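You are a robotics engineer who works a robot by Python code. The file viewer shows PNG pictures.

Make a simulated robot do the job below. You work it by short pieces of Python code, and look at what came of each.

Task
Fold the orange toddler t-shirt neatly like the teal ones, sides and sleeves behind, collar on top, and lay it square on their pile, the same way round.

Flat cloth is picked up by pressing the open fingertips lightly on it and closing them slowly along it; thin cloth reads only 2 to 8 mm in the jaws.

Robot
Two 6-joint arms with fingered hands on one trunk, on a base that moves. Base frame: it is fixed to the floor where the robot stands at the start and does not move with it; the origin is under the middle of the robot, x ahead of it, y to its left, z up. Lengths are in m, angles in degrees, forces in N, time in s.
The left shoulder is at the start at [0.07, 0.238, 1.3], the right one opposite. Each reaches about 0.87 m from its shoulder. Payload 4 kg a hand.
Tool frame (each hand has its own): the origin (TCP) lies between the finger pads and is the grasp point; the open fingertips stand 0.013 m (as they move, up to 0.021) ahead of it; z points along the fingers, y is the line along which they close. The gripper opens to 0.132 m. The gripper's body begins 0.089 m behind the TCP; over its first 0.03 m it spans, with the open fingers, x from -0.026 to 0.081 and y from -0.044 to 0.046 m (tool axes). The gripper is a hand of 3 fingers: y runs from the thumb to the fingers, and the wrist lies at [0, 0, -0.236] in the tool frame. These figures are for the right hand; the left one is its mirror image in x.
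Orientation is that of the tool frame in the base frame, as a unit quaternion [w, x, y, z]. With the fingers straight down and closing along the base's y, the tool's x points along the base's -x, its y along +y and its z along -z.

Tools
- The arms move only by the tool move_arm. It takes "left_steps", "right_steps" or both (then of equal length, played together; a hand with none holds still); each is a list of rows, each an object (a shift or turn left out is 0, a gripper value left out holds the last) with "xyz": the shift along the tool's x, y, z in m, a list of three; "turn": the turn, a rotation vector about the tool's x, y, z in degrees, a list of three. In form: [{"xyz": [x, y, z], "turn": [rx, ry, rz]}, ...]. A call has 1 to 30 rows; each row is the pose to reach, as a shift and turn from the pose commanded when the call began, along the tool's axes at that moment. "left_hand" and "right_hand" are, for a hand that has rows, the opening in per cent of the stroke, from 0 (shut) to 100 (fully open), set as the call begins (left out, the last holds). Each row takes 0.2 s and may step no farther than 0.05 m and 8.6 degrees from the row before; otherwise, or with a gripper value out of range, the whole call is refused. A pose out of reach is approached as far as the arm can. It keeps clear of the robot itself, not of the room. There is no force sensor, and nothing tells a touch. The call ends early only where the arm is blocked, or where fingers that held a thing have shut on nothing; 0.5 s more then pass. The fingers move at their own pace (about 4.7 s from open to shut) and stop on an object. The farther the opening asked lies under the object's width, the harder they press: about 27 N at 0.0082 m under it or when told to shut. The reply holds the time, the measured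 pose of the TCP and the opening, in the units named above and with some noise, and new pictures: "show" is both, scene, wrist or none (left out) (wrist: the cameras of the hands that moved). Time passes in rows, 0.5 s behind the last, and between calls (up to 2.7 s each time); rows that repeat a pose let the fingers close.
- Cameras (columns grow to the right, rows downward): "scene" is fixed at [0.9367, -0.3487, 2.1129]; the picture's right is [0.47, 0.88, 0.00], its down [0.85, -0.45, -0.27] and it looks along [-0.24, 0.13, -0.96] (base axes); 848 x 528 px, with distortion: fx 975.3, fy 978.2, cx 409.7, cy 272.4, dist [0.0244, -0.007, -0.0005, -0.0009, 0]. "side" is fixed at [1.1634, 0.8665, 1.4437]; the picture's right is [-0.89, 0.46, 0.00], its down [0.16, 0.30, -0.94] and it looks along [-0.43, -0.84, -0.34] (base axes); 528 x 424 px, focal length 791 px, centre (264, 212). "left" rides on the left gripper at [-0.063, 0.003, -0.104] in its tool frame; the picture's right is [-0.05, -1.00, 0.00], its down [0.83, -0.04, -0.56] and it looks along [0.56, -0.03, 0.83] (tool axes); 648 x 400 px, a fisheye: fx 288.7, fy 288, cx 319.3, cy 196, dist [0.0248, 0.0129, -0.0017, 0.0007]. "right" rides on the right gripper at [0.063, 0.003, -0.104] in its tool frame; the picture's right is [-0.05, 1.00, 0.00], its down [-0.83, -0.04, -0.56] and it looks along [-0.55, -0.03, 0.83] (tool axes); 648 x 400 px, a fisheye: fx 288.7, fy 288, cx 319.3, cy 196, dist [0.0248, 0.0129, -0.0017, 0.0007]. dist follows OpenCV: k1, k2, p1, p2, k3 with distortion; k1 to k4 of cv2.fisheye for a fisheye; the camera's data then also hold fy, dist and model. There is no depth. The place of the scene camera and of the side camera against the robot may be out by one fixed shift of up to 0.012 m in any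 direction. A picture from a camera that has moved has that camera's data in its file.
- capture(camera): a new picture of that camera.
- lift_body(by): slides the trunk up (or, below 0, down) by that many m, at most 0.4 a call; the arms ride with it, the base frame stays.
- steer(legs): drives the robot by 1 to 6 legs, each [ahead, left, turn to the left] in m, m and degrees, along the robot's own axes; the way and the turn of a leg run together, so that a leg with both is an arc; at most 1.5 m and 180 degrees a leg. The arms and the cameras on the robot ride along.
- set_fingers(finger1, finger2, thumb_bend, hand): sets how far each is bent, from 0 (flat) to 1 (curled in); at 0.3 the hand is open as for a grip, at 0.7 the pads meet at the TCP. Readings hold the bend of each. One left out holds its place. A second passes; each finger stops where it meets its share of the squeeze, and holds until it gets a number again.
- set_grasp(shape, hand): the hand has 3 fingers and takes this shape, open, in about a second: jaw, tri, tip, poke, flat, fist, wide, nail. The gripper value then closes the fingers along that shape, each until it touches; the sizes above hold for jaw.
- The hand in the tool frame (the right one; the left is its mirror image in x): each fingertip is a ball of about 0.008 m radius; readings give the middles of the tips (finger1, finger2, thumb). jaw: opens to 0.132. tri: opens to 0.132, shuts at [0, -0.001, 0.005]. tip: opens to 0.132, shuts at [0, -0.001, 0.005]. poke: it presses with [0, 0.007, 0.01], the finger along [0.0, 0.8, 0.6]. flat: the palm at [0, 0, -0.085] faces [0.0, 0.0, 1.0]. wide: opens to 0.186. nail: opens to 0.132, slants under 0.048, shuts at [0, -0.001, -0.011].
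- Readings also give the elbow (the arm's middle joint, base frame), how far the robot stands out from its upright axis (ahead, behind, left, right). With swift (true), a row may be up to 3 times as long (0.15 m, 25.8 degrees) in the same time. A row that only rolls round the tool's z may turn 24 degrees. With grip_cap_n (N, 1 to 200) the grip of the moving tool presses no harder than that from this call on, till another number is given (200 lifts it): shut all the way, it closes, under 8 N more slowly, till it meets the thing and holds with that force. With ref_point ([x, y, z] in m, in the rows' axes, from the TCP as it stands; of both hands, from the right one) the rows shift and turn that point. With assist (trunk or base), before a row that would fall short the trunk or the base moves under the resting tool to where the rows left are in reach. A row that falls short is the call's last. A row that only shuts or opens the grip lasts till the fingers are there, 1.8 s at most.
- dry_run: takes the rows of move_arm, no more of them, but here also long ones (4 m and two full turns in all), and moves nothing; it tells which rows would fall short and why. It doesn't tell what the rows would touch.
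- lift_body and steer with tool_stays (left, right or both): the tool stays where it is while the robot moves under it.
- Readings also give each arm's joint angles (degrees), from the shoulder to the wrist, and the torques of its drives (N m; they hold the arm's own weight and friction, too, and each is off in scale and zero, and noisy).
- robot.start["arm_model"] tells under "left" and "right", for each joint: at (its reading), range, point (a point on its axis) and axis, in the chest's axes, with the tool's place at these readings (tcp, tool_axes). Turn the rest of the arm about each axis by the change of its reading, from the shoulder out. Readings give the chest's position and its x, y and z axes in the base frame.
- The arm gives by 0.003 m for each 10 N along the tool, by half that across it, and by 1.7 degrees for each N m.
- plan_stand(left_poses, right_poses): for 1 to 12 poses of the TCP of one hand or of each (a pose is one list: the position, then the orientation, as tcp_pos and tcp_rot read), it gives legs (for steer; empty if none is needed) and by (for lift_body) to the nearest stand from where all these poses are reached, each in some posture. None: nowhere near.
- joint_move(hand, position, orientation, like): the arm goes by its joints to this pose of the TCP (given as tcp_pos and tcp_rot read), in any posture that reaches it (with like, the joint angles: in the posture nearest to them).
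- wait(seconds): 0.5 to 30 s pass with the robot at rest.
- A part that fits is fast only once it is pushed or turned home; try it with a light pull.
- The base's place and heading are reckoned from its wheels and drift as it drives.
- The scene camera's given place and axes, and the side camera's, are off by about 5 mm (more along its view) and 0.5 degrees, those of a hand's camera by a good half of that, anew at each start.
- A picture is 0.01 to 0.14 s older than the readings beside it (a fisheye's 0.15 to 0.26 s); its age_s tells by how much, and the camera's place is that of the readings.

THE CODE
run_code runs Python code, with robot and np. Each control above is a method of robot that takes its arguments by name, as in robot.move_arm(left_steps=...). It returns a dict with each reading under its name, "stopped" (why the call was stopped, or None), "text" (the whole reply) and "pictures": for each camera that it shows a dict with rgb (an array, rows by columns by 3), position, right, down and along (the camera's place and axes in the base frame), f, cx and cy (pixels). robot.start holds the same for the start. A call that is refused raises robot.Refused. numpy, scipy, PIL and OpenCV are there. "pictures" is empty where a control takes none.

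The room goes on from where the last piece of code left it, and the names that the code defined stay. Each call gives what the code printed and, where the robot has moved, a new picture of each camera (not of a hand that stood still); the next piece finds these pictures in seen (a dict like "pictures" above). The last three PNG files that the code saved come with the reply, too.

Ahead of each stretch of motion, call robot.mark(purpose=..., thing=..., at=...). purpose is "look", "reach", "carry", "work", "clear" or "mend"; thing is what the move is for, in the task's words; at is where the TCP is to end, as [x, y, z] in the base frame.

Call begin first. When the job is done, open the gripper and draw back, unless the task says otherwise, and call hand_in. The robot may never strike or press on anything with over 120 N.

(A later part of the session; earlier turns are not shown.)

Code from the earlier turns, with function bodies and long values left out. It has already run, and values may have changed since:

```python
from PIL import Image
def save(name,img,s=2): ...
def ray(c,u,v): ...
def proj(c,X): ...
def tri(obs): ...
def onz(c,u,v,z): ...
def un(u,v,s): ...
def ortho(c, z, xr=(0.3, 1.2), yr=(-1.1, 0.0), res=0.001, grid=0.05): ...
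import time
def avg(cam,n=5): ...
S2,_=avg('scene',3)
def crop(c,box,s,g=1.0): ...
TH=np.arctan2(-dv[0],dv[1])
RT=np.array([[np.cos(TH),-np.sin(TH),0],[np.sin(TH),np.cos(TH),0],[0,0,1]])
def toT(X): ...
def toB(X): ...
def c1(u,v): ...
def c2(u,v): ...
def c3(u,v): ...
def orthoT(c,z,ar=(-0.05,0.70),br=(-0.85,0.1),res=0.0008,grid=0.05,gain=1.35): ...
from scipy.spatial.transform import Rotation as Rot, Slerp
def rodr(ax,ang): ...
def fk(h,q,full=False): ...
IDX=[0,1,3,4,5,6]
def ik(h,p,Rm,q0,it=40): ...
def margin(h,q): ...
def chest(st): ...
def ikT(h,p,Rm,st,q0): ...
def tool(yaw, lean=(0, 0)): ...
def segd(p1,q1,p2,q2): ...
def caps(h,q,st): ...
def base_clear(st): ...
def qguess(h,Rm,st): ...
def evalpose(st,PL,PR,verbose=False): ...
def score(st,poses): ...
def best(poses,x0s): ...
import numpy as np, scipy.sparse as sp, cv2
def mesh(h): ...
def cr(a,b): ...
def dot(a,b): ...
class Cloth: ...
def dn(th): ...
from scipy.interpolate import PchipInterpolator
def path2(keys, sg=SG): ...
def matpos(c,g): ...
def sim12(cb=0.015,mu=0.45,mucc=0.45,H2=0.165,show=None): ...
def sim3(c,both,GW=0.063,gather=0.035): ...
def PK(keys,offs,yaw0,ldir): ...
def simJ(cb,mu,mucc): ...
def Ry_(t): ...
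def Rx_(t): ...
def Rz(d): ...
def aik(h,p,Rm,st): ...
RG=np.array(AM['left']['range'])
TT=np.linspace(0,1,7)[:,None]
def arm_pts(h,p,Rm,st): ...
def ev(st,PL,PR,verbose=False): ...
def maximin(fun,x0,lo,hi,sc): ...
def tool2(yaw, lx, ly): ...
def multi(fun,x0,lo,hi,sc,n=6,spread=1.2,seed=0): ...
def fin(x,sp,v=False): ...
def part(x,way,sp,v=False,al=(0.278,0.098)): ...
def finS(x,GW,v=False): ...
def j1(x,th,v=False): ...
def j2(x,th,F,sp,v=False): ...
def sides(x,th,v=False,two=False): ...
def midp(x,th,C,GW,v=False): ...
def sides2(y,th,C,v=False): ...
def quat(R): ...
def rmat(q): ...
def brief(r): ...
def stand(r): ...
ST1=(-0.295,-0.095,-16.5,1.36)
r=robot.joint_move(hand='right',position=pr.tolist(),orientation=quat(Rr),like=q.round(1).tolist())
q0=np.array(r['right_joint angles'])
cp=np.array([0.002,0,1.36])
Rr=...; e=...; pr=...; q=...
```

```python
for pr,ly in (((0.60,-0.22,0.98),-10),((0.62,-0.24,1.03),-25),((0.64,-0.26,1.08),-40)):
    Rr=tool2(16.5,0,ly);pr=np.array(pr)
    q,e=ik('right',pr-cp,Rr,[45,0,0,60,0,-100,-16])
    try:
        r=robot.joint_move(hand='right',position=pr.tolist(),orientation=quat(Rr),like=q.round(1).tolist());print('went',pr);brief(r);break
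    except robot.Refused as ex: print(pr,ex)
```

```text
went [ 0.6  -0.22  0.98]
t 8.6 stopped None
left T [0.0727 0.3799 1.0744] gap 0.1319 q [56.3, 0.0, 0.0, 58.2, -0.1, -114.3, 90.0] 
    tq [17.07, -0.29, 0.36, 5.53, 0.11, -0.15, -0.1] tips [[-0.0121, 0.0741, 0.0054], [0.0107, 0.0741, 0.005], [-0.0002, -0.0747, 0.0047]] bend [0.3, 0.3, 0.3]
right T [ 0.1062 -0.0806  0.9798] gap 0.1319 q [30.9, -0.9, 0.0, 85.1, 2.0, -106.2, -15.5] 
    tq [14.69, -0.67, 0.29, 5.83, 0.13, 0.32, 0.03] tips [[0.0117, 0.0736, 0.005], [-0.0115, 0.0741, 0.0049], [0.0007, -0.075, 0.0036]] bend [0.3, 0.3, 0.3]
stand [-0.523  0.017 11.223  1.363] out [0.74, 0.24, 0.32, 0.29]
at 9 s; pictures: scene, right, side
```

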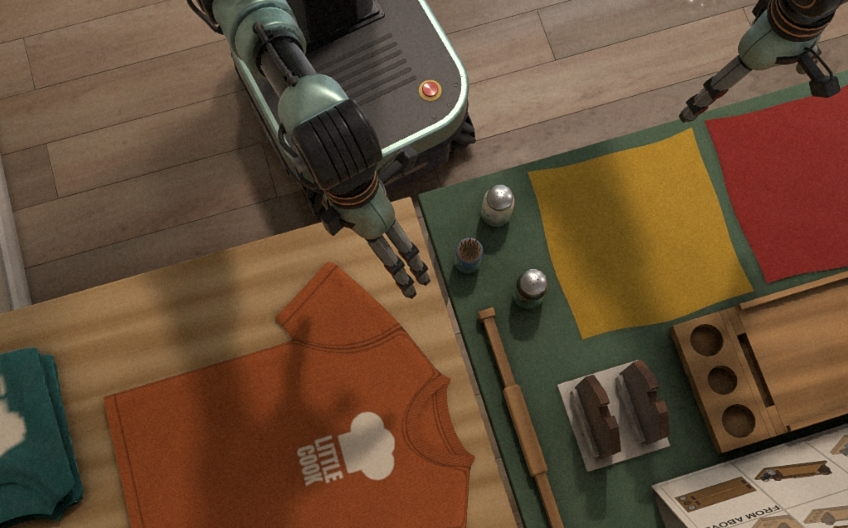

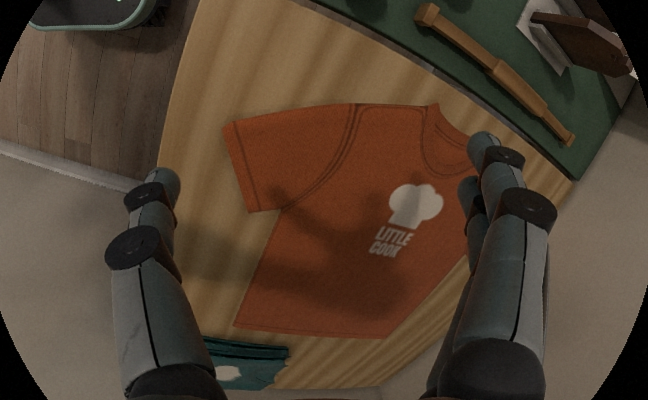

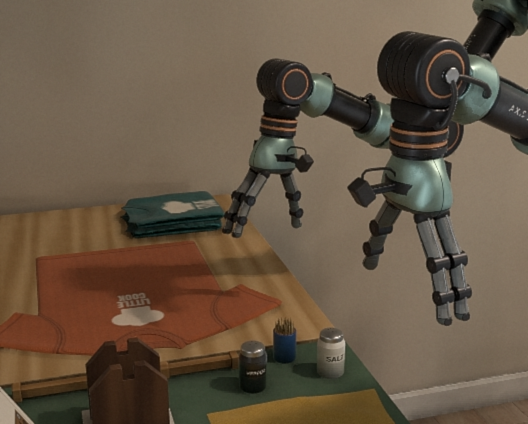

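```python
LOG=[]
def keep(tag,cams=None):
    e={'tag':tag,'r':r,'pics':{k:dict(v) for k,v in seen.items() if cams is None or k in cams}};LOG.append(e);return e
keep('after jm')
R3,_=avg('right',2)
a=orthoT(R3,0.799,(0.0,0.62),(-0.55,0.05),0.0007,gain=1.6);b=orthoT(S2,0.799,(0.0,0.62),(-0.55,0.05),0.0007)
Image.fromarray(np.hstack([a,b])).save('cmp.png')
save('r3.png',(255*(R3['rgb']/255.)**0.7).astype(np.uint8),3)
```

```text
at 9 s; pictures: cmp.png, r3.png
```

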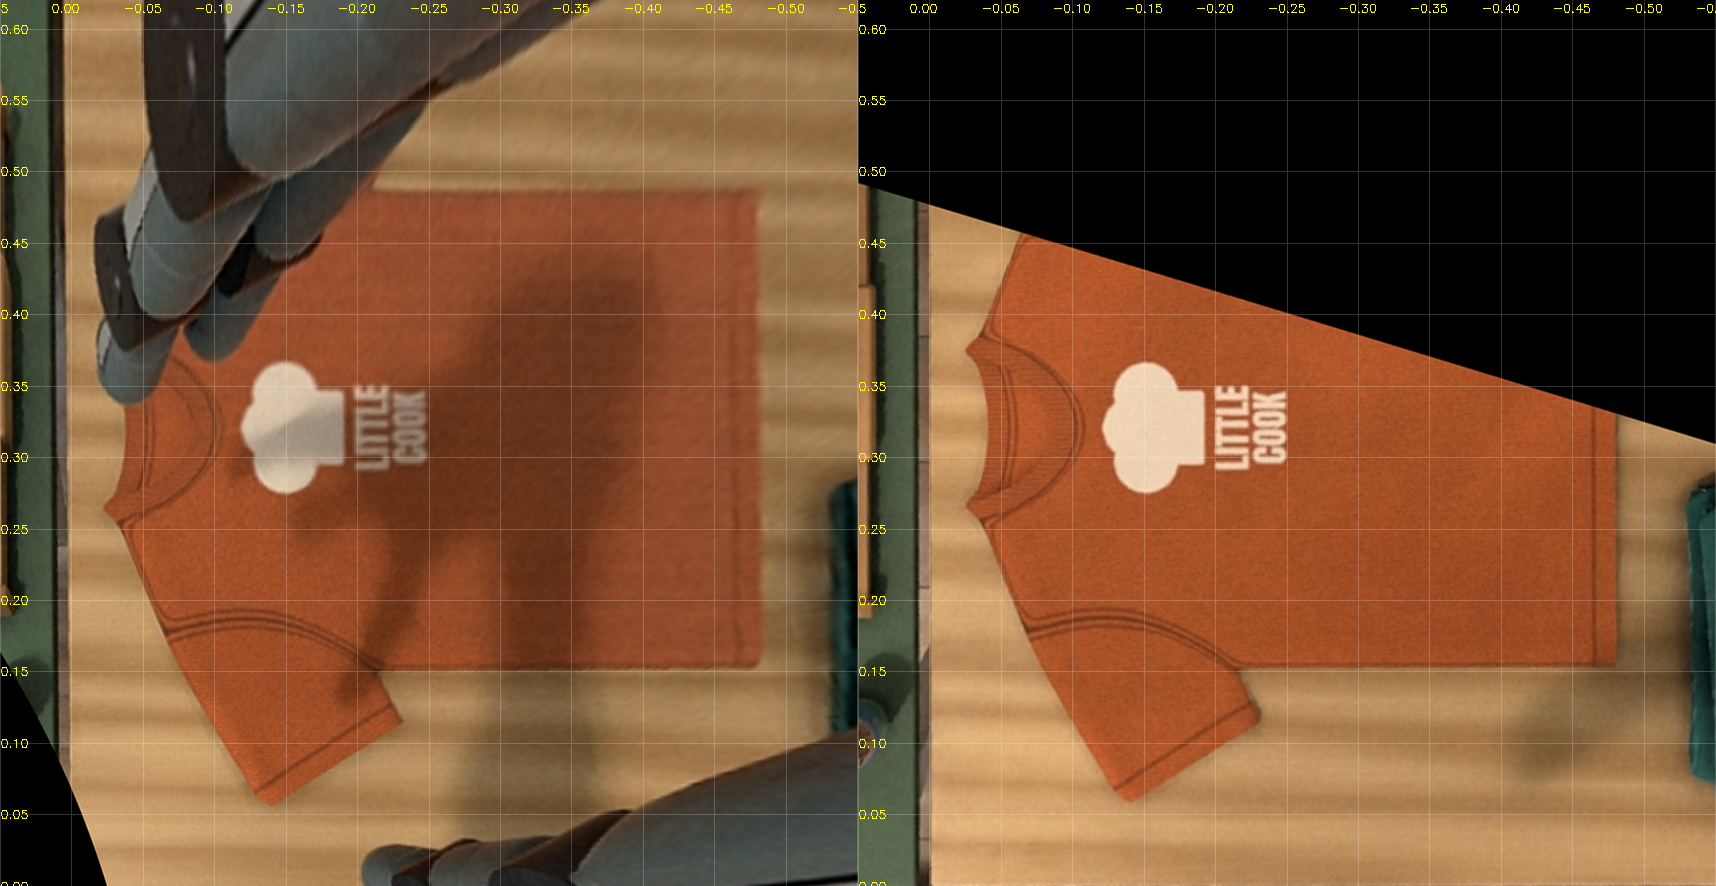

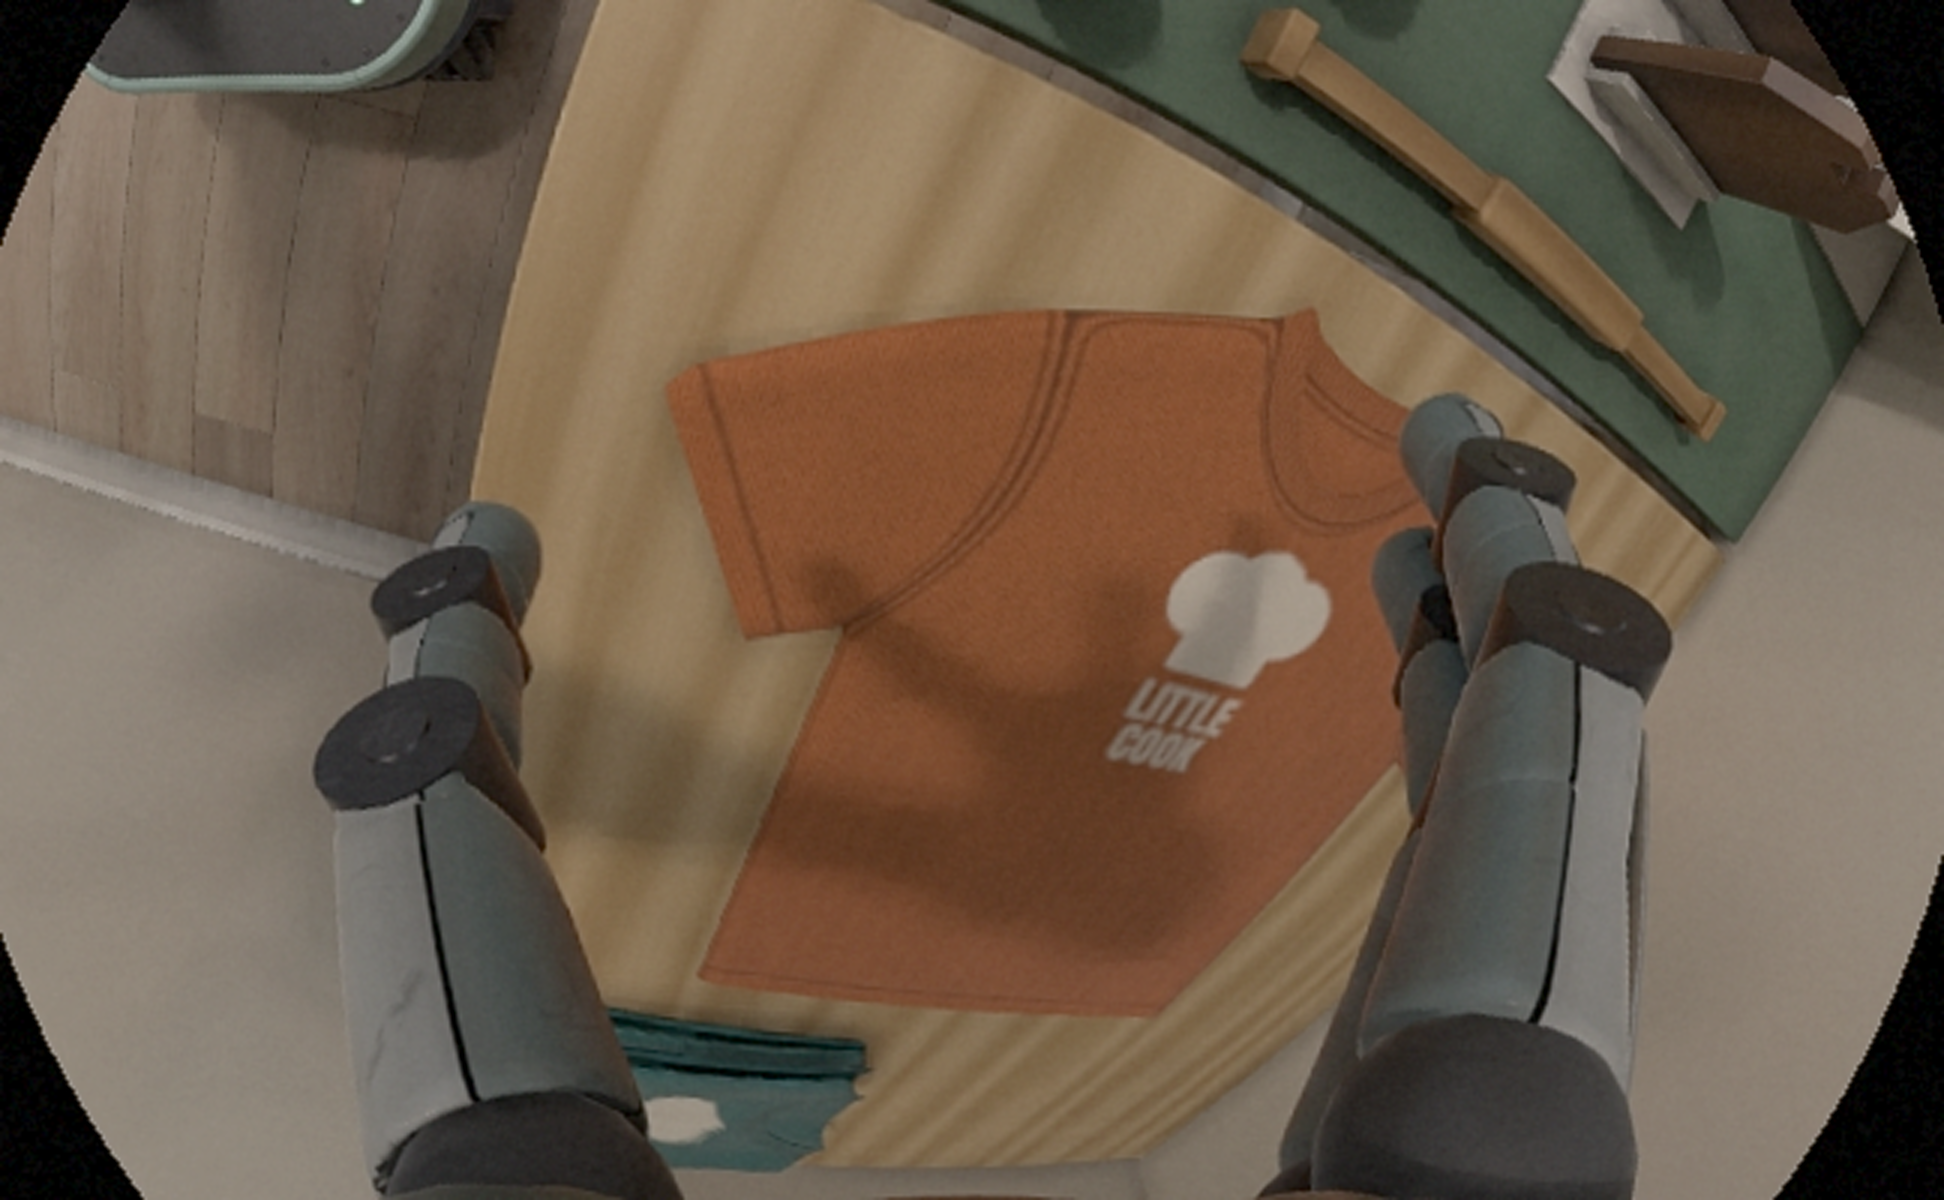

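```python
def leg_to(s0,s1):
    ph=s1[2]-s0[2];D_=Rz(-s0[2])[:2,:2]@(np.array(s1[:2])-np.array(s0[:2]));hp=np.radians(ph/2)
    v=Rz(-ph/2)[:2,:2]@D_*(hp/np.sin(hp) if abs(hp)>1e-6 else 1);return [float(v[0]),float(v[1]),float(ph)]
def arc(s0,leg,n=20):
    p=np.array(s0[:2],float);out=[]
    for i in range(n):
        p=p+Rz(s0[2]+leg[2]*(i+.5)/n)[:2,:2]@np.array(leg[:2])/n;out.append((p[0],p[1],s0[2]+leg[2]*(i+1)/n,s0[3]))
    return out
s0=stand(r);lg=leg_to(s0,ST1);print(lg,np.round([base_clear(s) for s in arc(s0,lg)],3))
if min(base_clear(s) for s in arc(s0,lg))>0.015:
    r=robot.steer(legs=[lg]);brief(r)
```

```text
[0.23557100212484688, -0.10255504531945797, -27.7225119032535] [0.261 0.253 0.245 0.236 0.226 0.215 0.204 0.193 0.179 0.165 0.151 0.136
 0.121 0.105 0.089 0.074 0.059 0.047 0.036 0.027]
t 11.2 stopped None
left T [ 0.4026 -0.0472  1.0746] gap 0.1319 q [56.2, 0.0, 0.0, 58.3, -0.1, -114.4, 90.0] 
    tq [16.56, -0.57, 0.4, 5.83, 0.13, -0.28, -0.12] tips [[-0.0121, 0.0741, 0.0054], [0.0107, 0.0741, 0.005], [-0.0002, -0.0747, 0.0047]] bend [0.3, 0.3, 0.3]
right T [ 0.2205 -0.4716  0.9801] gap 0.1319 q [30.8, -0.9, 0.0, 85.2, 2.1, -106.3, -15.5] 
    tq [14.43, 0.01, 0.18, 5.81, 0.14, 0.16, 0.01] tips [[0.0117, 0.0736, 0.005], [-0.0115, 0.0741, 0.0049], [0.0007, -0.075, 0.0036]] bend [0.3, 0.3, 0.3]
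stand [ -0.294  -0.094 -16.077   1.363] out [0.74, 0.26, 0.32, 0.29]
at 11 s; pictures: scene, right, left, side
```

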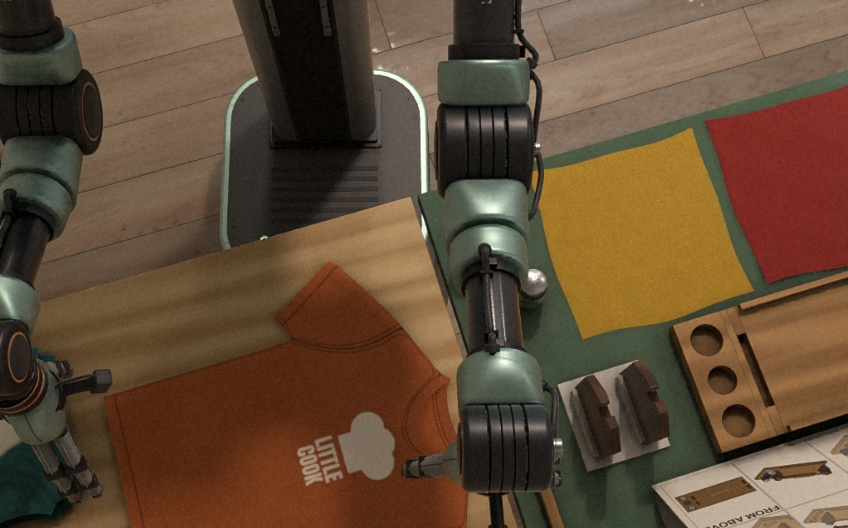

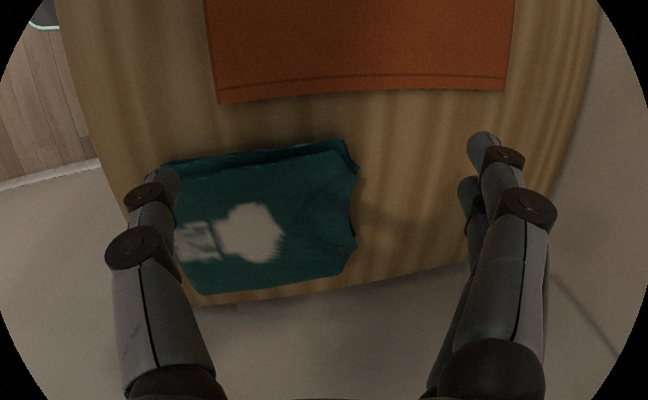

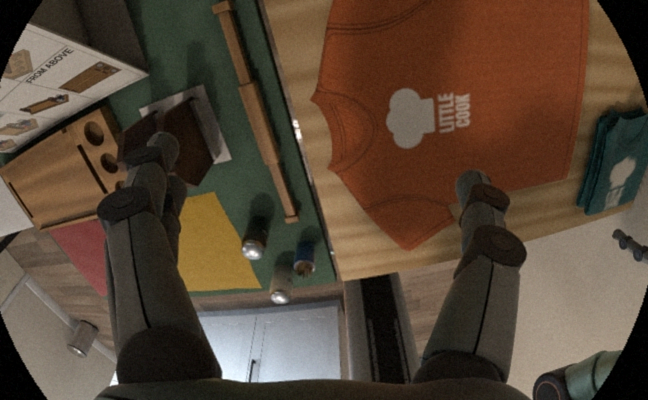

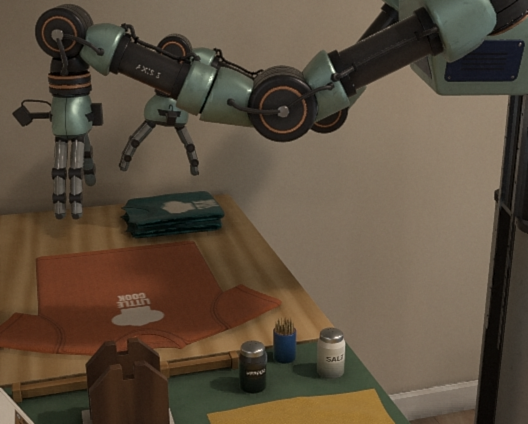

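```python
keep('at stand1')
R4,_=avg('right',3);L4,_=avg('left',4)
a=orthoT(R4,0.799,(0.0,0.62),(-0.80,-0.3),0.0007,gain=1.6);b=orthoT(L4,0.799,(0.0,0.62),(-0.55,0.2),0.0007)
Image.fromarray(np.hstack([b,a])).save('cmp.png')
Image.fromarray(orthoT(R4,0.829,(0.02,0.35),(-0.80,-0.45),0.0003,0.025,gain=2.5)).save('pile.png')
Image.fromarray(crop(R4,(140,110,390,320),6,0.55)).save('c1.png')
```

```text
at 11 s; pictures: cmp.png, pile.png, c1.png
```

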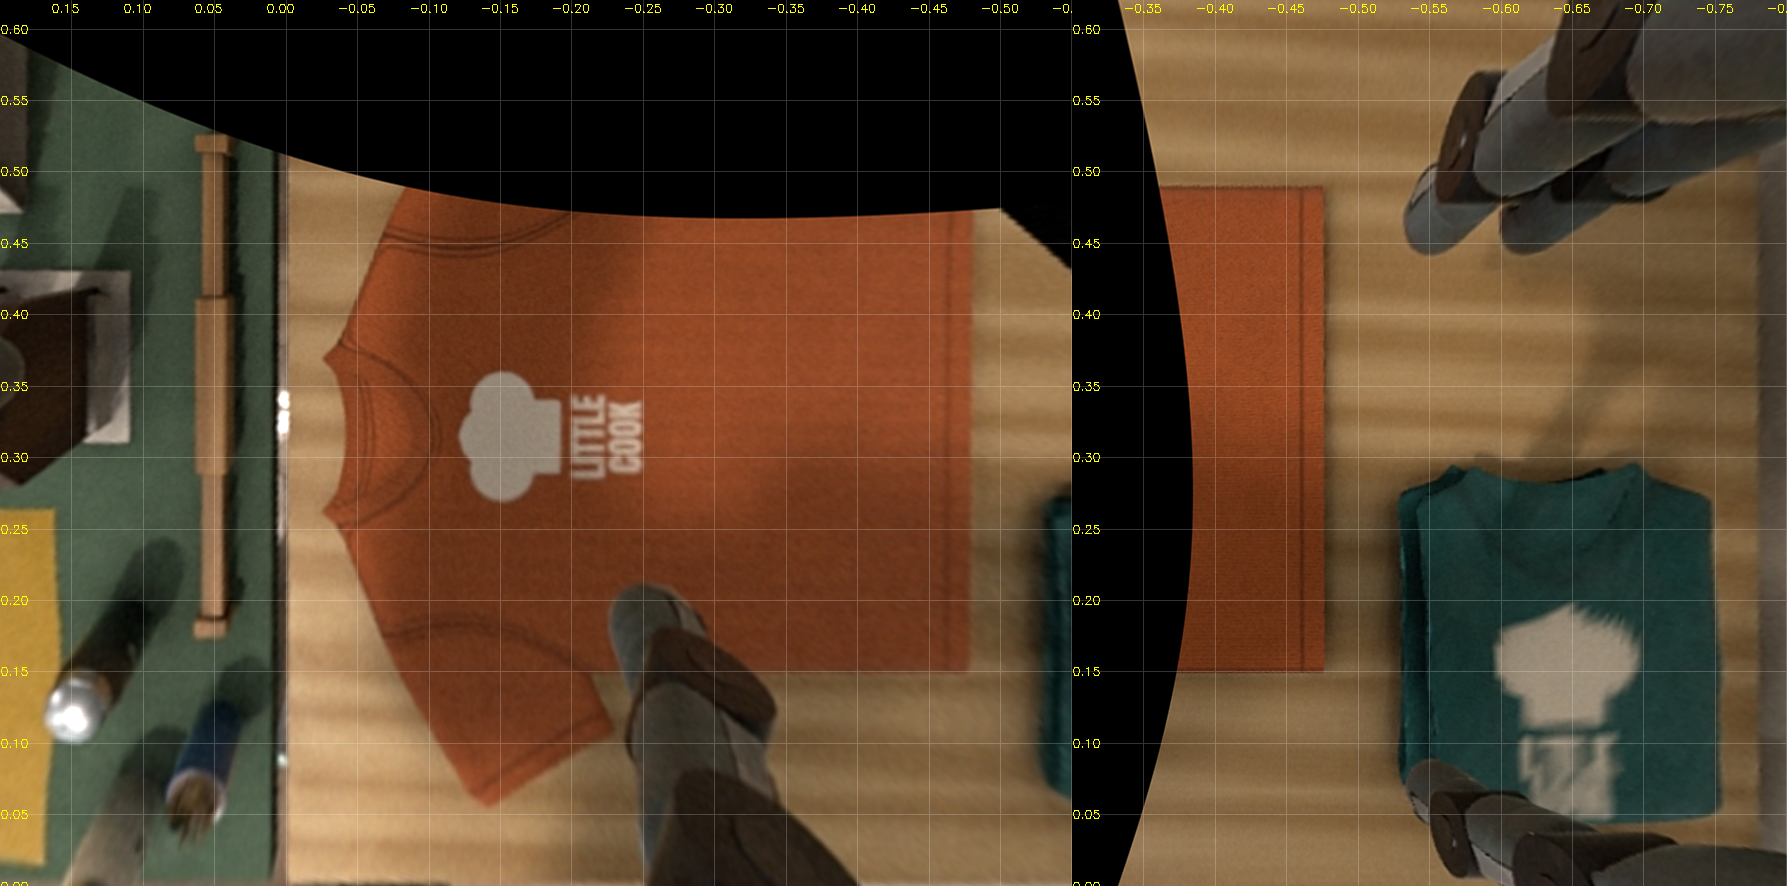

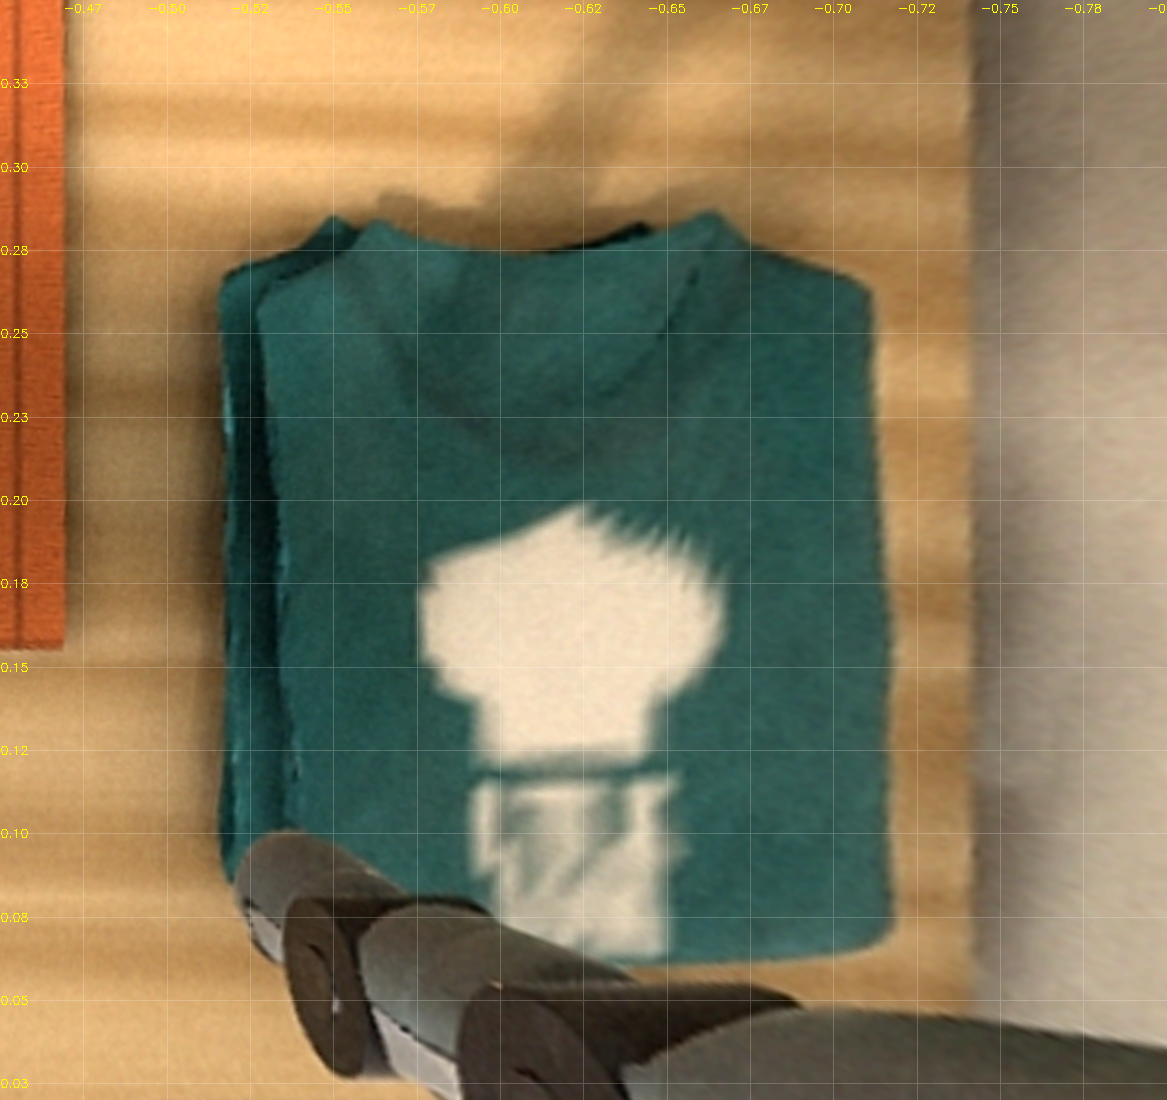

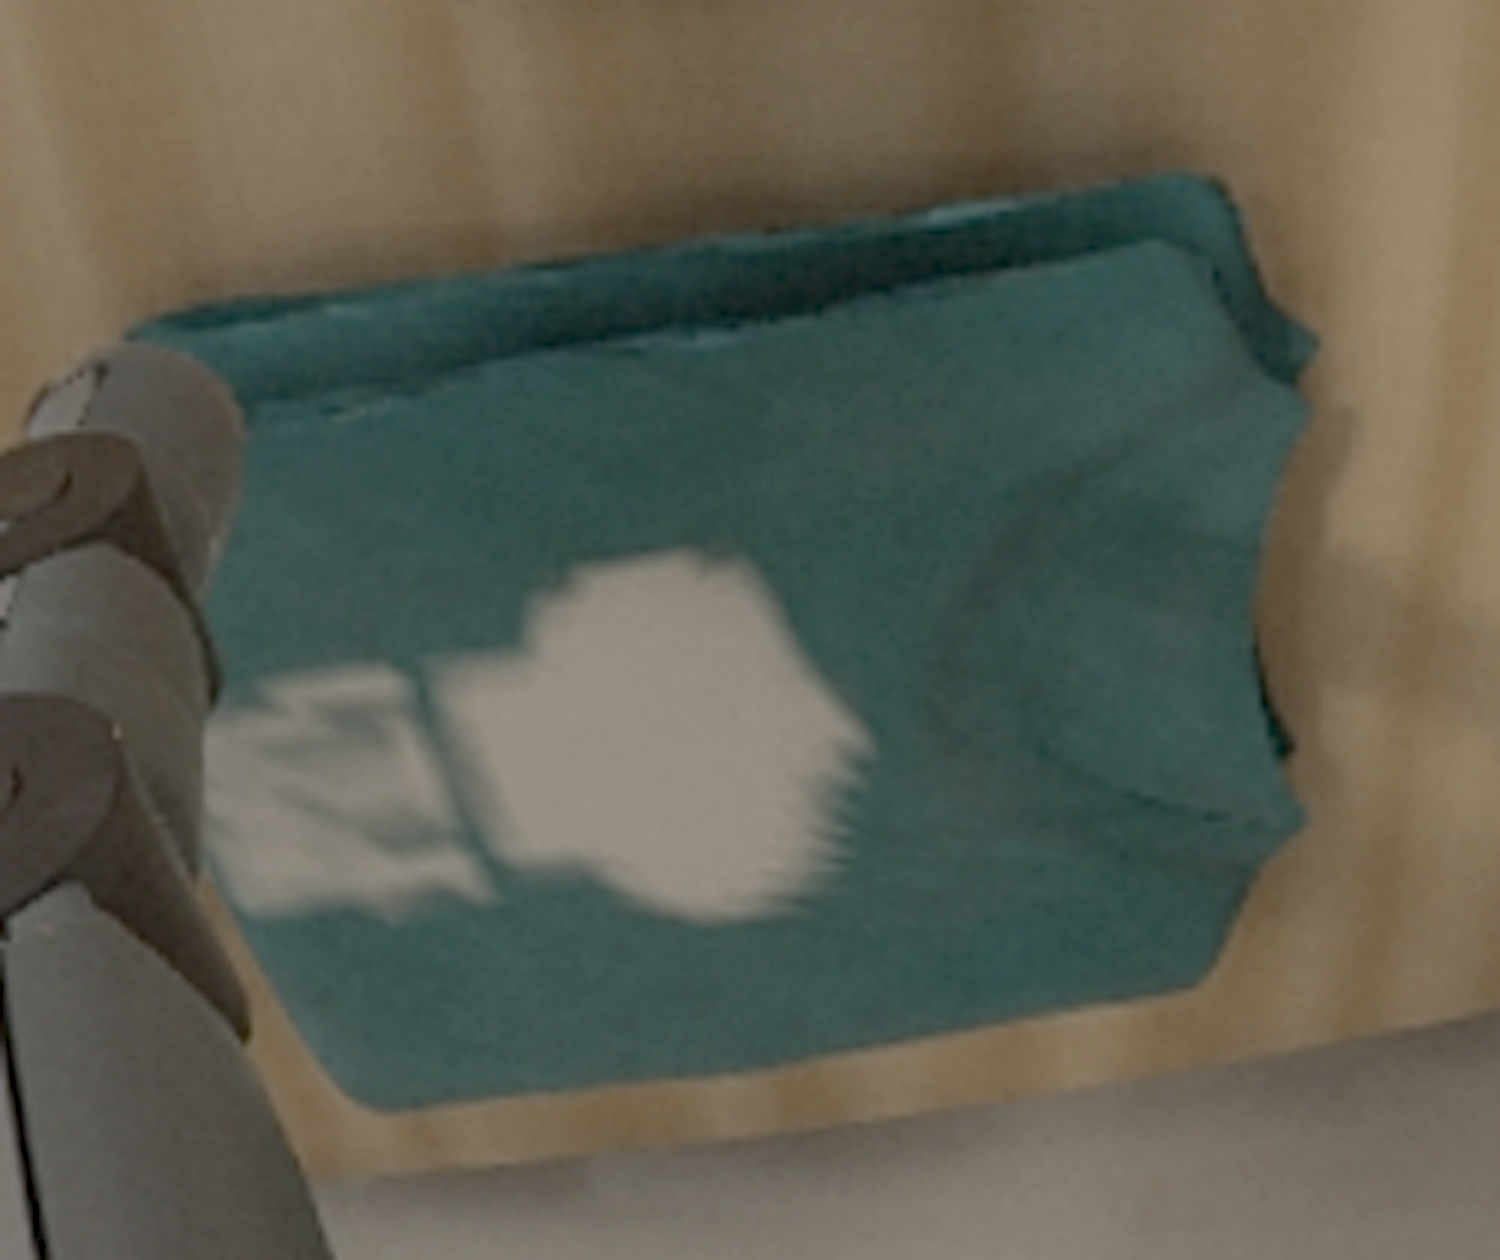

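```python
CMD={}
def sync(r,hands=('left','right')):
    for h in hands: CMD[h]=(toT(r[h+'_tcp_pos']),RT.T@rmat(r[h+'_tcp_rot']))
def rows_of(h,poses):
    p0,R0=CMD[h];return [{'xyz':(R0.T@(np.array(p)-p0)).round(5).tolist(),'turn':np.degrees(Rot.from_matrix(R0.T@R).as_rotvec()).round(3).tolist()} for p,R in poses]
def spline(h,keys,n,ease=True):
    # keys: [(u,pos,R),...] after the present pose (u=0) up to u=1
    p0,R0=CMD[h];us=[0]+[k[0] for k in keys];Ps=np.array([p0]+[k[1] for k in keys]);Rs=np.array([np.zeros(3)]+[Rot.from_matrix(R0.T@k[2]).as_rotvec() for k in keys])
    f=PchipInterpolator(us,np.c_[Ps,Rs]);u=np.arange(1,n+1)/n
    if ease: u=0.35*u+0.65*(3*u**2-2*u**3)
    return [(v[:3],R0@Rot.from_rotvec(v[3:]).as_matrix()) for v in f(u)]
def check(L,R,st=None,every=1):
    st=st or stand(r);n=len(L or R);worst=1e9
    for i in range(n):
        pl=L[i] if L else CMD['left'];pr=R[i] if R else CMD['right']
        e=ev(st,pl,pr,verbose=(every and (i%every==0 or i==n-1)));worst=min(worst,e.min())
    for h,Q in (('left',L),('right',R)):
        if Q:
            Q=[CMD[h]]+Q;print(h,'max step %.3f m %.1f deg'%(max(np.linalg.norm(a[0]-b[0]) for a,b in zip(Q,Q[1:])),max(np.degrees(Rot.from_matrix(a[1].T@b[1]).magnitude()) for a,b in zip(Q,Q[1:]))))
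    print('worst',round(worst,1));return worst
def args_of(L,R):
    kw={}
    if L: kw['left_steps']=rows_of('left',L)
    if R: kw['right_steps']=rows_of('right',R)
    return kw
def dry(L,R): x=robot.dry_run(**args_of(L,R));print(x['text']);return x
def go(L,R,lh=None,rh=None,**k):
    global r
    kw=args_of(L,R)
    if lh is not None: kw['left_hand']=lh
    if rh is not None: kw['right_hand']=rh
    r=robot.move_arm(**kw,**k)
    if r['stopped']: print('STOPPED',r['stopped'],r['text']);sync(r)
    else:
        if L: CMD['left']=L[-1]
        if R: CMD['right']=R[-1]
    for h in ('left','right'): print(h,'cmd',CMD[h][0],'err mm',((toT(r[h+'_tcp_pos'])-CMD[h][0])*1000).round(1),'rot err',np.degrees(Rot.from_matrix(CMD[h][1].T@RT.T@rmat(r[h+'_tcp_rot'])).as_rotvec()).round(2))
    brief(r);return r
sync(r)
W=0.090
GL=np.array([0.318-W,-0.251+0.176,0.85]);GR=np.array([0.320-W,-0.251-0.200,0.85])
L=spline('left',[(0.55,np.array([0.28,-0.066,0.945]),tool2(25,0,-3)),(1,GL,tool2(0,0,0))],15)
R=spline('right',[(1,GR,tool2(0,0,0))],15)
w=check(L,R,every=2);x=dry(L,R)
```

```text
L [  55.   -1.   59.   -1. -114.   87.] R [  31.   -1.   83.    2. -105.  -15.] jm 1.3 arm 0.305 wall 0.257 base 0.027
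  L [  47.   -3.   69.   -3. -115.   76.] R [  31.   -1.   80.    1. -104.  -15.] jm -0.1 arm 0.302 wall 0.260 base 0.027
  L [  38.   -5.   78.   -7. -115.   62.] R [  32.   -2.   76.    0. -101.  -15.] jm 0.4 arm 0.273 wall 0.263 base 0.027
  L [  29.   -8.   85.  -10. -112.   48.] R [ 32.  -3.  71.  -1. -99. -15.] jm 3.2 arm 0.251 wall 0.266 base 0.027
  L [  22.  -10.   87.  -12. -108.   36.] R [ 34.  -3.  65.  -2. -95. -15.] jm 7.4 arm 0.237 wall 0.270 base 0.027
  L [  18.  -11.   87.  -12. -104.   26.] R [ 35.  -4.  59.  -3. -92. -14.] jm 11.5 arm 0.222 wall 0.273 base 0.027
  L [  16.  -11.   85.  -11. -100.   20.] R [ 37.  -4.  53.  -3. -89. -14.] jm 11.7 arm 0.215 wall 0.276 base 0.027
  L [ 15. -11.  83. -11. -99.  17.] R [ 38.  -4.  49.  -3. -87. -13.] jm 11.9 arm 0.212 wall 0.278 base 0.027
left max step 0.027 m 7.2 deg
right max step 0.012 m 0.9 deg
worst -0.2
left hand would fall short: row 4, 10, 11, 12, 13, 14, 15 (row 4: joint 5 at its end (1 is at the shoulder); short by 0.025 m and 7.0 degrees; the last pose is in reach with the trunk moved by 0.1 m; with assist the robot looks for a place from which the rows are in reach)
left fingertips at the last pose, as now bent (base frame): [[0.79, -0.264, 0.846], [0.795, -0.24, 0.846], [0.646, -0.223, 0.847]]
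right fingertips at the last pose, as now bent (base frame): [[0.724, -0.61, 0.845], [0.72, -0.634, 0.845], [0.576, -0.593, 0.846]]
at 11 s; pictures: scene, side
```

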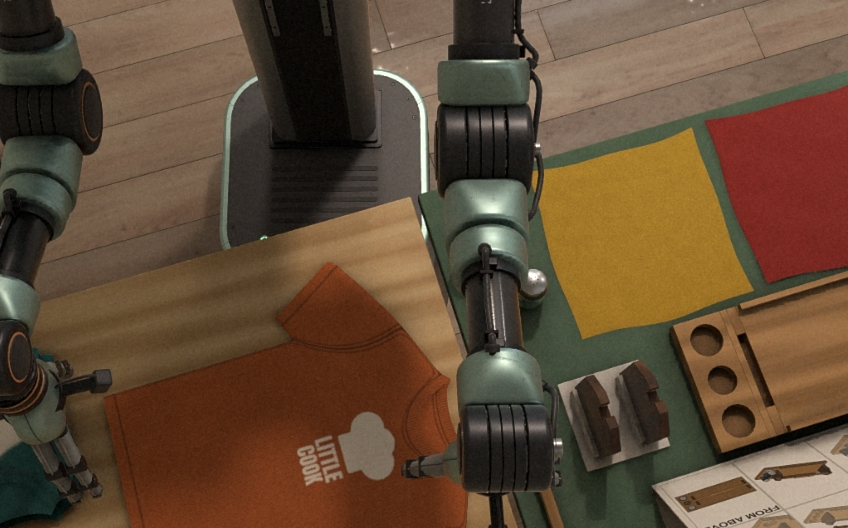

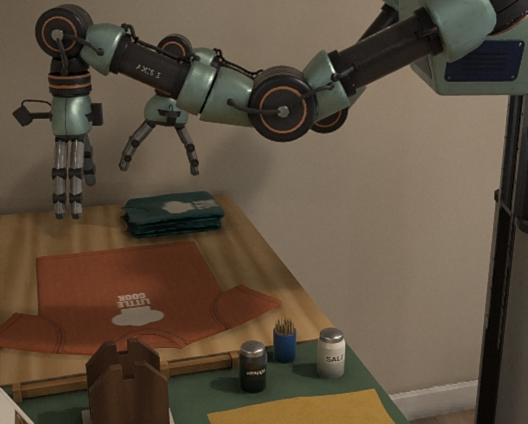

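```python
def pose_of_q(h,q,st=None):
    st=st or stand(r);c,Rc=chest(st);x,Rr=fk(h,q);return (Rc@x+c,Rc@Rr)
def probe(h,q,via=None):
    P_=([pose_of_q(h,via)] if via is not None else [])+[pose_of_q(h,q)]
    x=robot.dry_run(**{h+'_steps':rows_of(h,P_)});return x
x=probe('left',[15,-11,0,83,-11,-99,17],[45,0,0,55,0,-95,50]);print({k:v for k,v in x.items() if k!='pictures'})
for q in ([15,0,0,83,0,-95,17],[15,-5,0,83,0,-95,17],[15,-8,0,83,0,-95,17],[25,-11,0,70,0,-95,17],[35,-15,0,60,0,-95,17],[45,-20,0,40,0,-85,17],[60,-22,0,30,0,-85,17]):
    print(q,probe('left',q,[45,0,0,55,0,-95,50])['text'].split('\n')[0])
```

```text
{'stopped': None, 'text': "left hand would fall short: row 2 (row 2: the arm would meet the robot's body; short by 0.022 m and 4.0 degrees; the last pose is in reach with the trunk moved by 0.1 m; with assist the robot looks for a place from which the rows are in reach)\nleft fingertips at the last pose, as now bent (base frame): [[0.788, -0.26, 0.843], [0.792, -0.237, 0.843], [0.644, -0.218, 0.845]]", 'left hand would fall short': "row 2 (row 2: the arm would meet the robot's body; short by 0.022 m and 4.0 degrees; the last pose is in reach with the trunk moved by 0.1 m; with assist the robot looks for a place from which the rows are in reach)", 'left fingertips at the last pose, as now bent (base frame)': [[0.788, -0.26, 0.843], [0.792, -0.237, 0.843], [0.644, -0.218, 0.845]]}
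[15, 0, 0, 83, 0, -95, 17] every row is in reach
[15, -5, 0, 83, 0, -95, 17] every row is in reach
[15, -8, 0, 83, 0, -95, 17] every row is in reach
[25, -11, 0, 70, 0, -95, 17] every row is in reach
[35, -15, 0, 60, 0, -95, 17] left hand would fall short: row 2 (row 2: the arm would meet the robot's body; short by 0.008 m and 2.0 degrees; the last pose is in reach with the trunk moved by 0.05 m; with assist the robot looks for a place from which the rows are in reach)
[45, -20, 0, 40, 0, -85, 17] left hand would fall short: row 2 (row 2: the arm would meet the robot's body; short by 0.06 m and 11.0 degrees; the last pose is in reach with the trunk moved by 0.05 m; with assist the robot looks for a place from which the rows are in reach)
[60, -22, 0, 30, 0, -85, 17] left hand would fall short: row 2 (row 2: the arm would meet the robot's body; short by 0.055 m and 11.0 degrees; the last pose is in reach with the trunk moved by 0.05 m; with assist the robot looks for a place from which the rows are in reach)
at 11 s; pictures: scene, side
```

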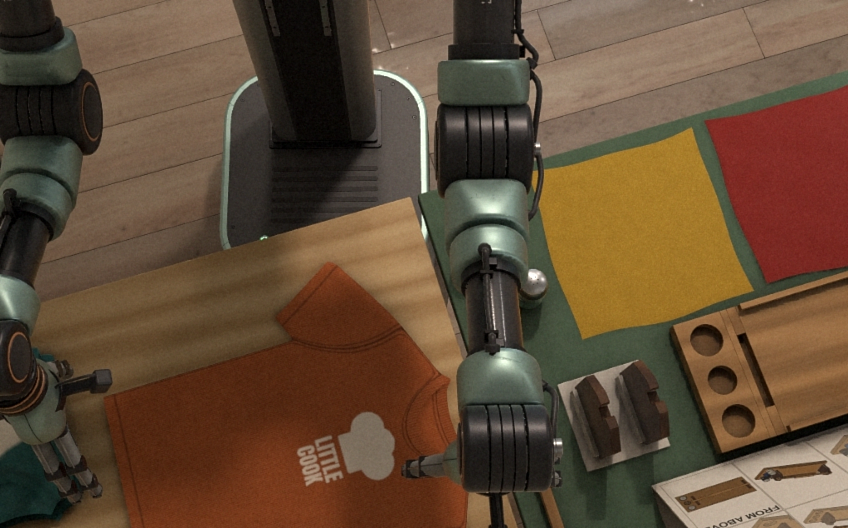

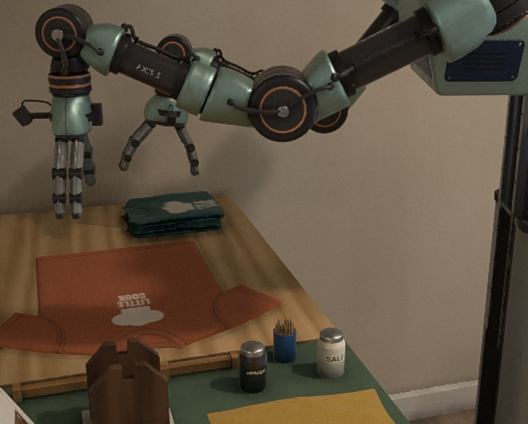

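```python
t=time.time();LIM={}
for h in ('left','right'):
  for ps in ((-20,-10,0,10,20,30,40,50,60,70,85) if h=='left' else (0,30,60)):
    e=max(25,85-ps);j7=17 if h=='left' else -15
    lo,hi=-24.,0.
    for k in range(5):
        m=(lo+hi)/2;tx=probe(h,[ps,m,0,e,0,-80,j7],[ps,2,0,e,0,-80,j7])['text']
        if tx.startswith('every'): hi=m
        else: lo=m;why=tx.split('\n')[0][30:110]
    LIM[h,ps]=hi;print(h,ps,hi,why)
print(time.time()-t)
```

```text
left -20 0.0 w 1 (row 1: joint 5 at its end (1 is at the shoulder); short by 0.426 m and 69.0
left -10 -9.75 w 2 (row 2: the arm would meet the robot's body; short by 0.005 m and 1.0 degree
left 0 -9.75 w 2 (row 2: the arm would meet the robot's body; short by 0.006 m and 1.0 degree
left 10 -9.75 w 2 (row 2: the arm would meet the robot's body; short by 0.009 m and 1.0 degree
left 20 -9.75 w 2 (row 2: the arm would meet the robot's body; short by 0.01 m and 1.0 degrees
left 30 -12.75 w 2 (row 2: the arm would meet the robot's body; short by 0.009 m and 1.0 degree
left 40 -15.75 w 2 (row 2: the arm would meet the robot's body; short by 0.014 m and 1.0 degree
left 50 -18.0 w 2 (row 2: the arm would meet the robot's body; short by 0.013 m and 1.0 degree
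left 60 -19.5 w 2 (row 2: the arm would meet the robot's body; short by 0.006 m and 0.0 degree
left 70 -21.75 w 2 (row 2: the arm would meet the robot's body; short by 0.017 m and 1.0 degree
left 85 -23.25 w 2 (row 2: the arm would meet the robot's body; short by 0.017 m and 1.0 degree
right 0 -9.75 ow 2 (row 2: the arm would meet the robot's body; short by 0.007 m and 1.0 degre
right 30 -12.75 ow 2 (row 2: the arm would meet the robot's body; short by 0.011 m and 1.0 degre
right 60 -19.5 ow 2 (row 2: the arm would meet the robot's body; short by 0.005 m and 0.0 degre
5.7029194831848145
at 11 s; pictures: scene, side
```

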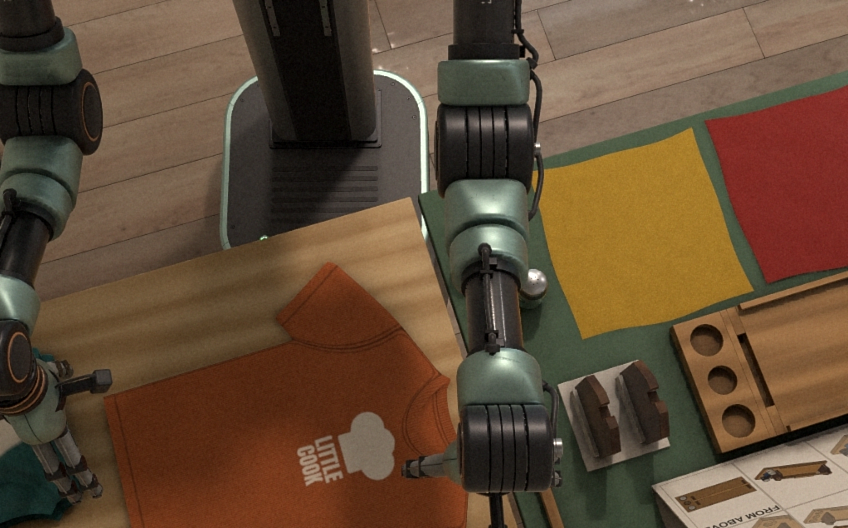

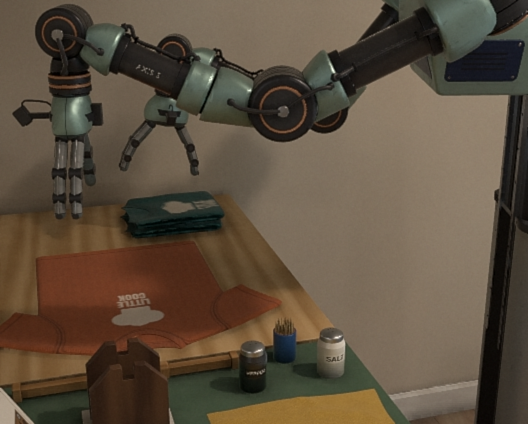

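```python
def rolllim(ps): return np.interp(ps,[20,30,40,50,60,70,80],[-9.9,-12.9,-15.9,-18.2,-19.8,-21.9,-23])
def arm_pts(h,p,Rm,st):
    q,D_,S_,El,Wr,a6=aik(h,p,Rm,st);sx=1 if h=='right' else -1
    m=np.minimum(q-RG[:,0],RG[:,1]-q)[IDX];m[2]=min(m[2],(0.634-D_)*600);m[1]=(q[1]-rolllim(q[0]))*1.5
    pts=np.vstack([El+(Wr-El)*TT,Wr+a6*0.022,Wr-a6*0.022,p+np.array([[0,0,-0.17],[0,0,-0.12],[sx*0.06,0,-0.105],[-sx*0.035,0,-0.11],[0,0,-0.06],[0,0,-0.02]])@Rm.T,S_])
    return q,m,pts
t=time.time()
for th,C in ((-22,(0.2,-0.23)),(-45,(0.25,-0.22)),(-60,(0.26,-0.24)),(-70,(0.26,-0.26))):
    C=np.array([*C,0])
    for ml in (15,25,35):
        s,y=multi(lambda y:midp(y,th,C,0.05),[-0.23,-0.42,22,1.35,10,10],[-0.6,-0.6,-20,1.0,0,0],[0,0.3,60,1.48,ml,ml],[.03,.04,6,.06,5,5],n=4)
        print(th,'mid',round(s,1),y.round(3));midp(y,th,C,0.05,True)
for ml in (25,35,45):
    s,x=multi(lambda x:finS(x,0.05),[-0.38,-0.37,-25,1.4,20,25,35,25,5],[-0.6,-0.6,-70,1.0,-10,0,20,0,-10],[0,0.2,0,1.48,50,50,55,ml,25],[.03,.05,8,.06]+[8]*5,n=5)
    print('S',round(s,1),x.round(3));finS(x,0.05,True)
print(time.time()-t)
```

```text
-22 mid -4.5 [-0.133 -0.503 32.185  1.48  15.    15.   ]
  L [  -5.  -13.   77.   -0.  -63. -146.] R [ 38. -18.  11.  -1. -57. -23.] jm -4.5 arm 0.022 wall 0.052 base -0.023
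-22 mid -1.3 [-0.117 -0.486 33.11   1.478 25.    25.   ]
  L [ -12.  -11.   82.   13.  -57. -154.] R [ 32. -14.  21.  11. -66. -31.] jm -1.3 arm 0.063 wall 0.073 base -0.006
-22 mid 1.9 [-0.125 -0.472 31.227  1.436 35.    35.   ]
  L [ -18.   -9.   92.   25.  -56. -158.] R [ 31. -12.  29.  20. -80. -36.] jm 1.9 arm 0.079 wall 0.080 base 0.010
-45 mid 3.2 [-0.305 -0.482 20.315  1.151 15.    15.   ]
  L [  36.  -12.   83.    3. -112. -147.] R [ 63. -18.  31.   7. -98.  -7.] jm 3.2 arm 0.022 wall 0.038 base 0.016
-45 mid 6.3 [-0.291 -0.469 19.323  1.155 25.    25.   ]
  L [  28.   -8.   94.   15. -109. -145.] R [  59.  -16.   36.   17. -101.   -9.] jm 6.3 arm 0.063 wall 0.049 base 0.031
-45 mid 9.8 [-0.276 -0.453 18.473  1.151 35.    35.   ]
  L [  20.   -3.  102.   28. -104. -141.] R [  56.  -13.   40.   28. -105.  -10.] jm 9.8 arm 0.079 wall 0.063 base 0.049
-60 mid 5.5 [-0.317 -0.473 19.504  1.237 15.    15.   ]
  L [  39.  -12.   62.    5.  -97. -162.] R [ 53. -15.  35.   6. -89.   2.] jm 5.5 arm 0.022 wall 0.046 base 0.027
-60 mid 10.7 [-0.328 -0.452 17.166  1.164 25.    25.   ]
  L [  38.   -8.   74.   18. -104. -157.] R [ 56. -12.  41.  18. -99.   0.] jm 10.7 arm 0.063 wall 0.061 base 0.053
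-60 mid 14.1 [-0.313 -0.437 16.008  1.17  35.    35.   ]
  L [  31.   -4.   82.   31. -101. -155.] R [  52.   -9.   45.   30. -100.   -2.] jm 14.1 arm 0.079 wall 0.073 base 0.070
-70 mid 5.5 [-0.331 -0.423 13.621  1.286 15.    15.   ]
  L [  38.  -12.   54.    5.  -89. -167.] R [ 49. -14.  35.   6. -83.   4.] jm 5.5 arm 0.022 wall 0.082 base 0.090
-70 mid 11.9 [-0.359 -0.399 10.775  1.161 25.    25.   ]
  L [  42.   -8.   68.   18. -103. -160.] R [ 56. -11.  43.  19. -98.   3.] jm 11.9 arm 0.063 wall 0.100 base 0.121
-70 mid 14.7 [-0.341 -0.372  7.94   1.173 35.    35.   ]
  L [  33.   -4.   79.   31. -100. -157.] R [ 51.  -9.  46.  30. -99.  -1.] jm 14.7 arm 0.079 wall 0.122 base 0.156
S 0.4 [ -0.464  -0.47  -19.413   1.453  50.     27.66   20.     25.     12.435]
  L [  25.   -7.   74.    3.  -45. -172.] R [ 53. -17.  26.  20. -35. -30.] jm 0.4 arm 0.037 wall 0.002 base 0.030
  L [  20.   -8.   72.    7.  -59. -166.] R [ 48. -17.  26.   8. -51. -18.] jm 0.4 arm 0.037 wall 0.003 base 0.030
  L [  12.  -10.   65.    9.  -50. -168.] R [ 38. -15.  26.   7. -48. -20.] jm 0.4 arm 0.037 wall 0.003 base 0.030
S 1.1 [ -0.415  -0.395 -27.32    1.461  46.668  26.209  20.     35.     11.938]
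  L [  18.   -4.   83.   12.  -46. -171.] R [ 52. -18.  27.  22. -42. -36.] jm 1.1 arm 0.056 wall 0.006 base 0.092
  L [  11.   -6.   80.   17.  -54. -165.] R [ 47. -17.  27.  10. -55. -26.] jm 1.1 arm 0.056 wall 0.006 base 0.092
  L [   4.   -9.   70.   20.  -42. -170.] R [ 36. -14.  28.  10. -51. -30.] jm 1.1 arm 0.056 wall 0.007 base 0.092
S 1.4 [ -0.385  -0.328 -34.664   1.426  49.427  26.528  20.     44.191  11.95 ]
  L [  13.   -1.   91.   19.  -45. -171.] R [ 54. -18.  28.  29. -47. -44.] jm 1.4 arm 0.073 wall 0.007 base 0.150
  L [   7.   -4.   89.   24.  -52. -163.] R [ 50. -17.  28.  13. -61. -32.] jm 1.4 arm 0.073 wall 0.007 base 0.150
  L [  -1.   -9.   78.   28.  -40. -171.] R [ 37. -14.  34.  10. -60. -36.] jm 1.4 arm 0.073 wall 0.009 base 0.150
6.63430643081665
at 11 s; pictures: none, as the robot has not moved
```

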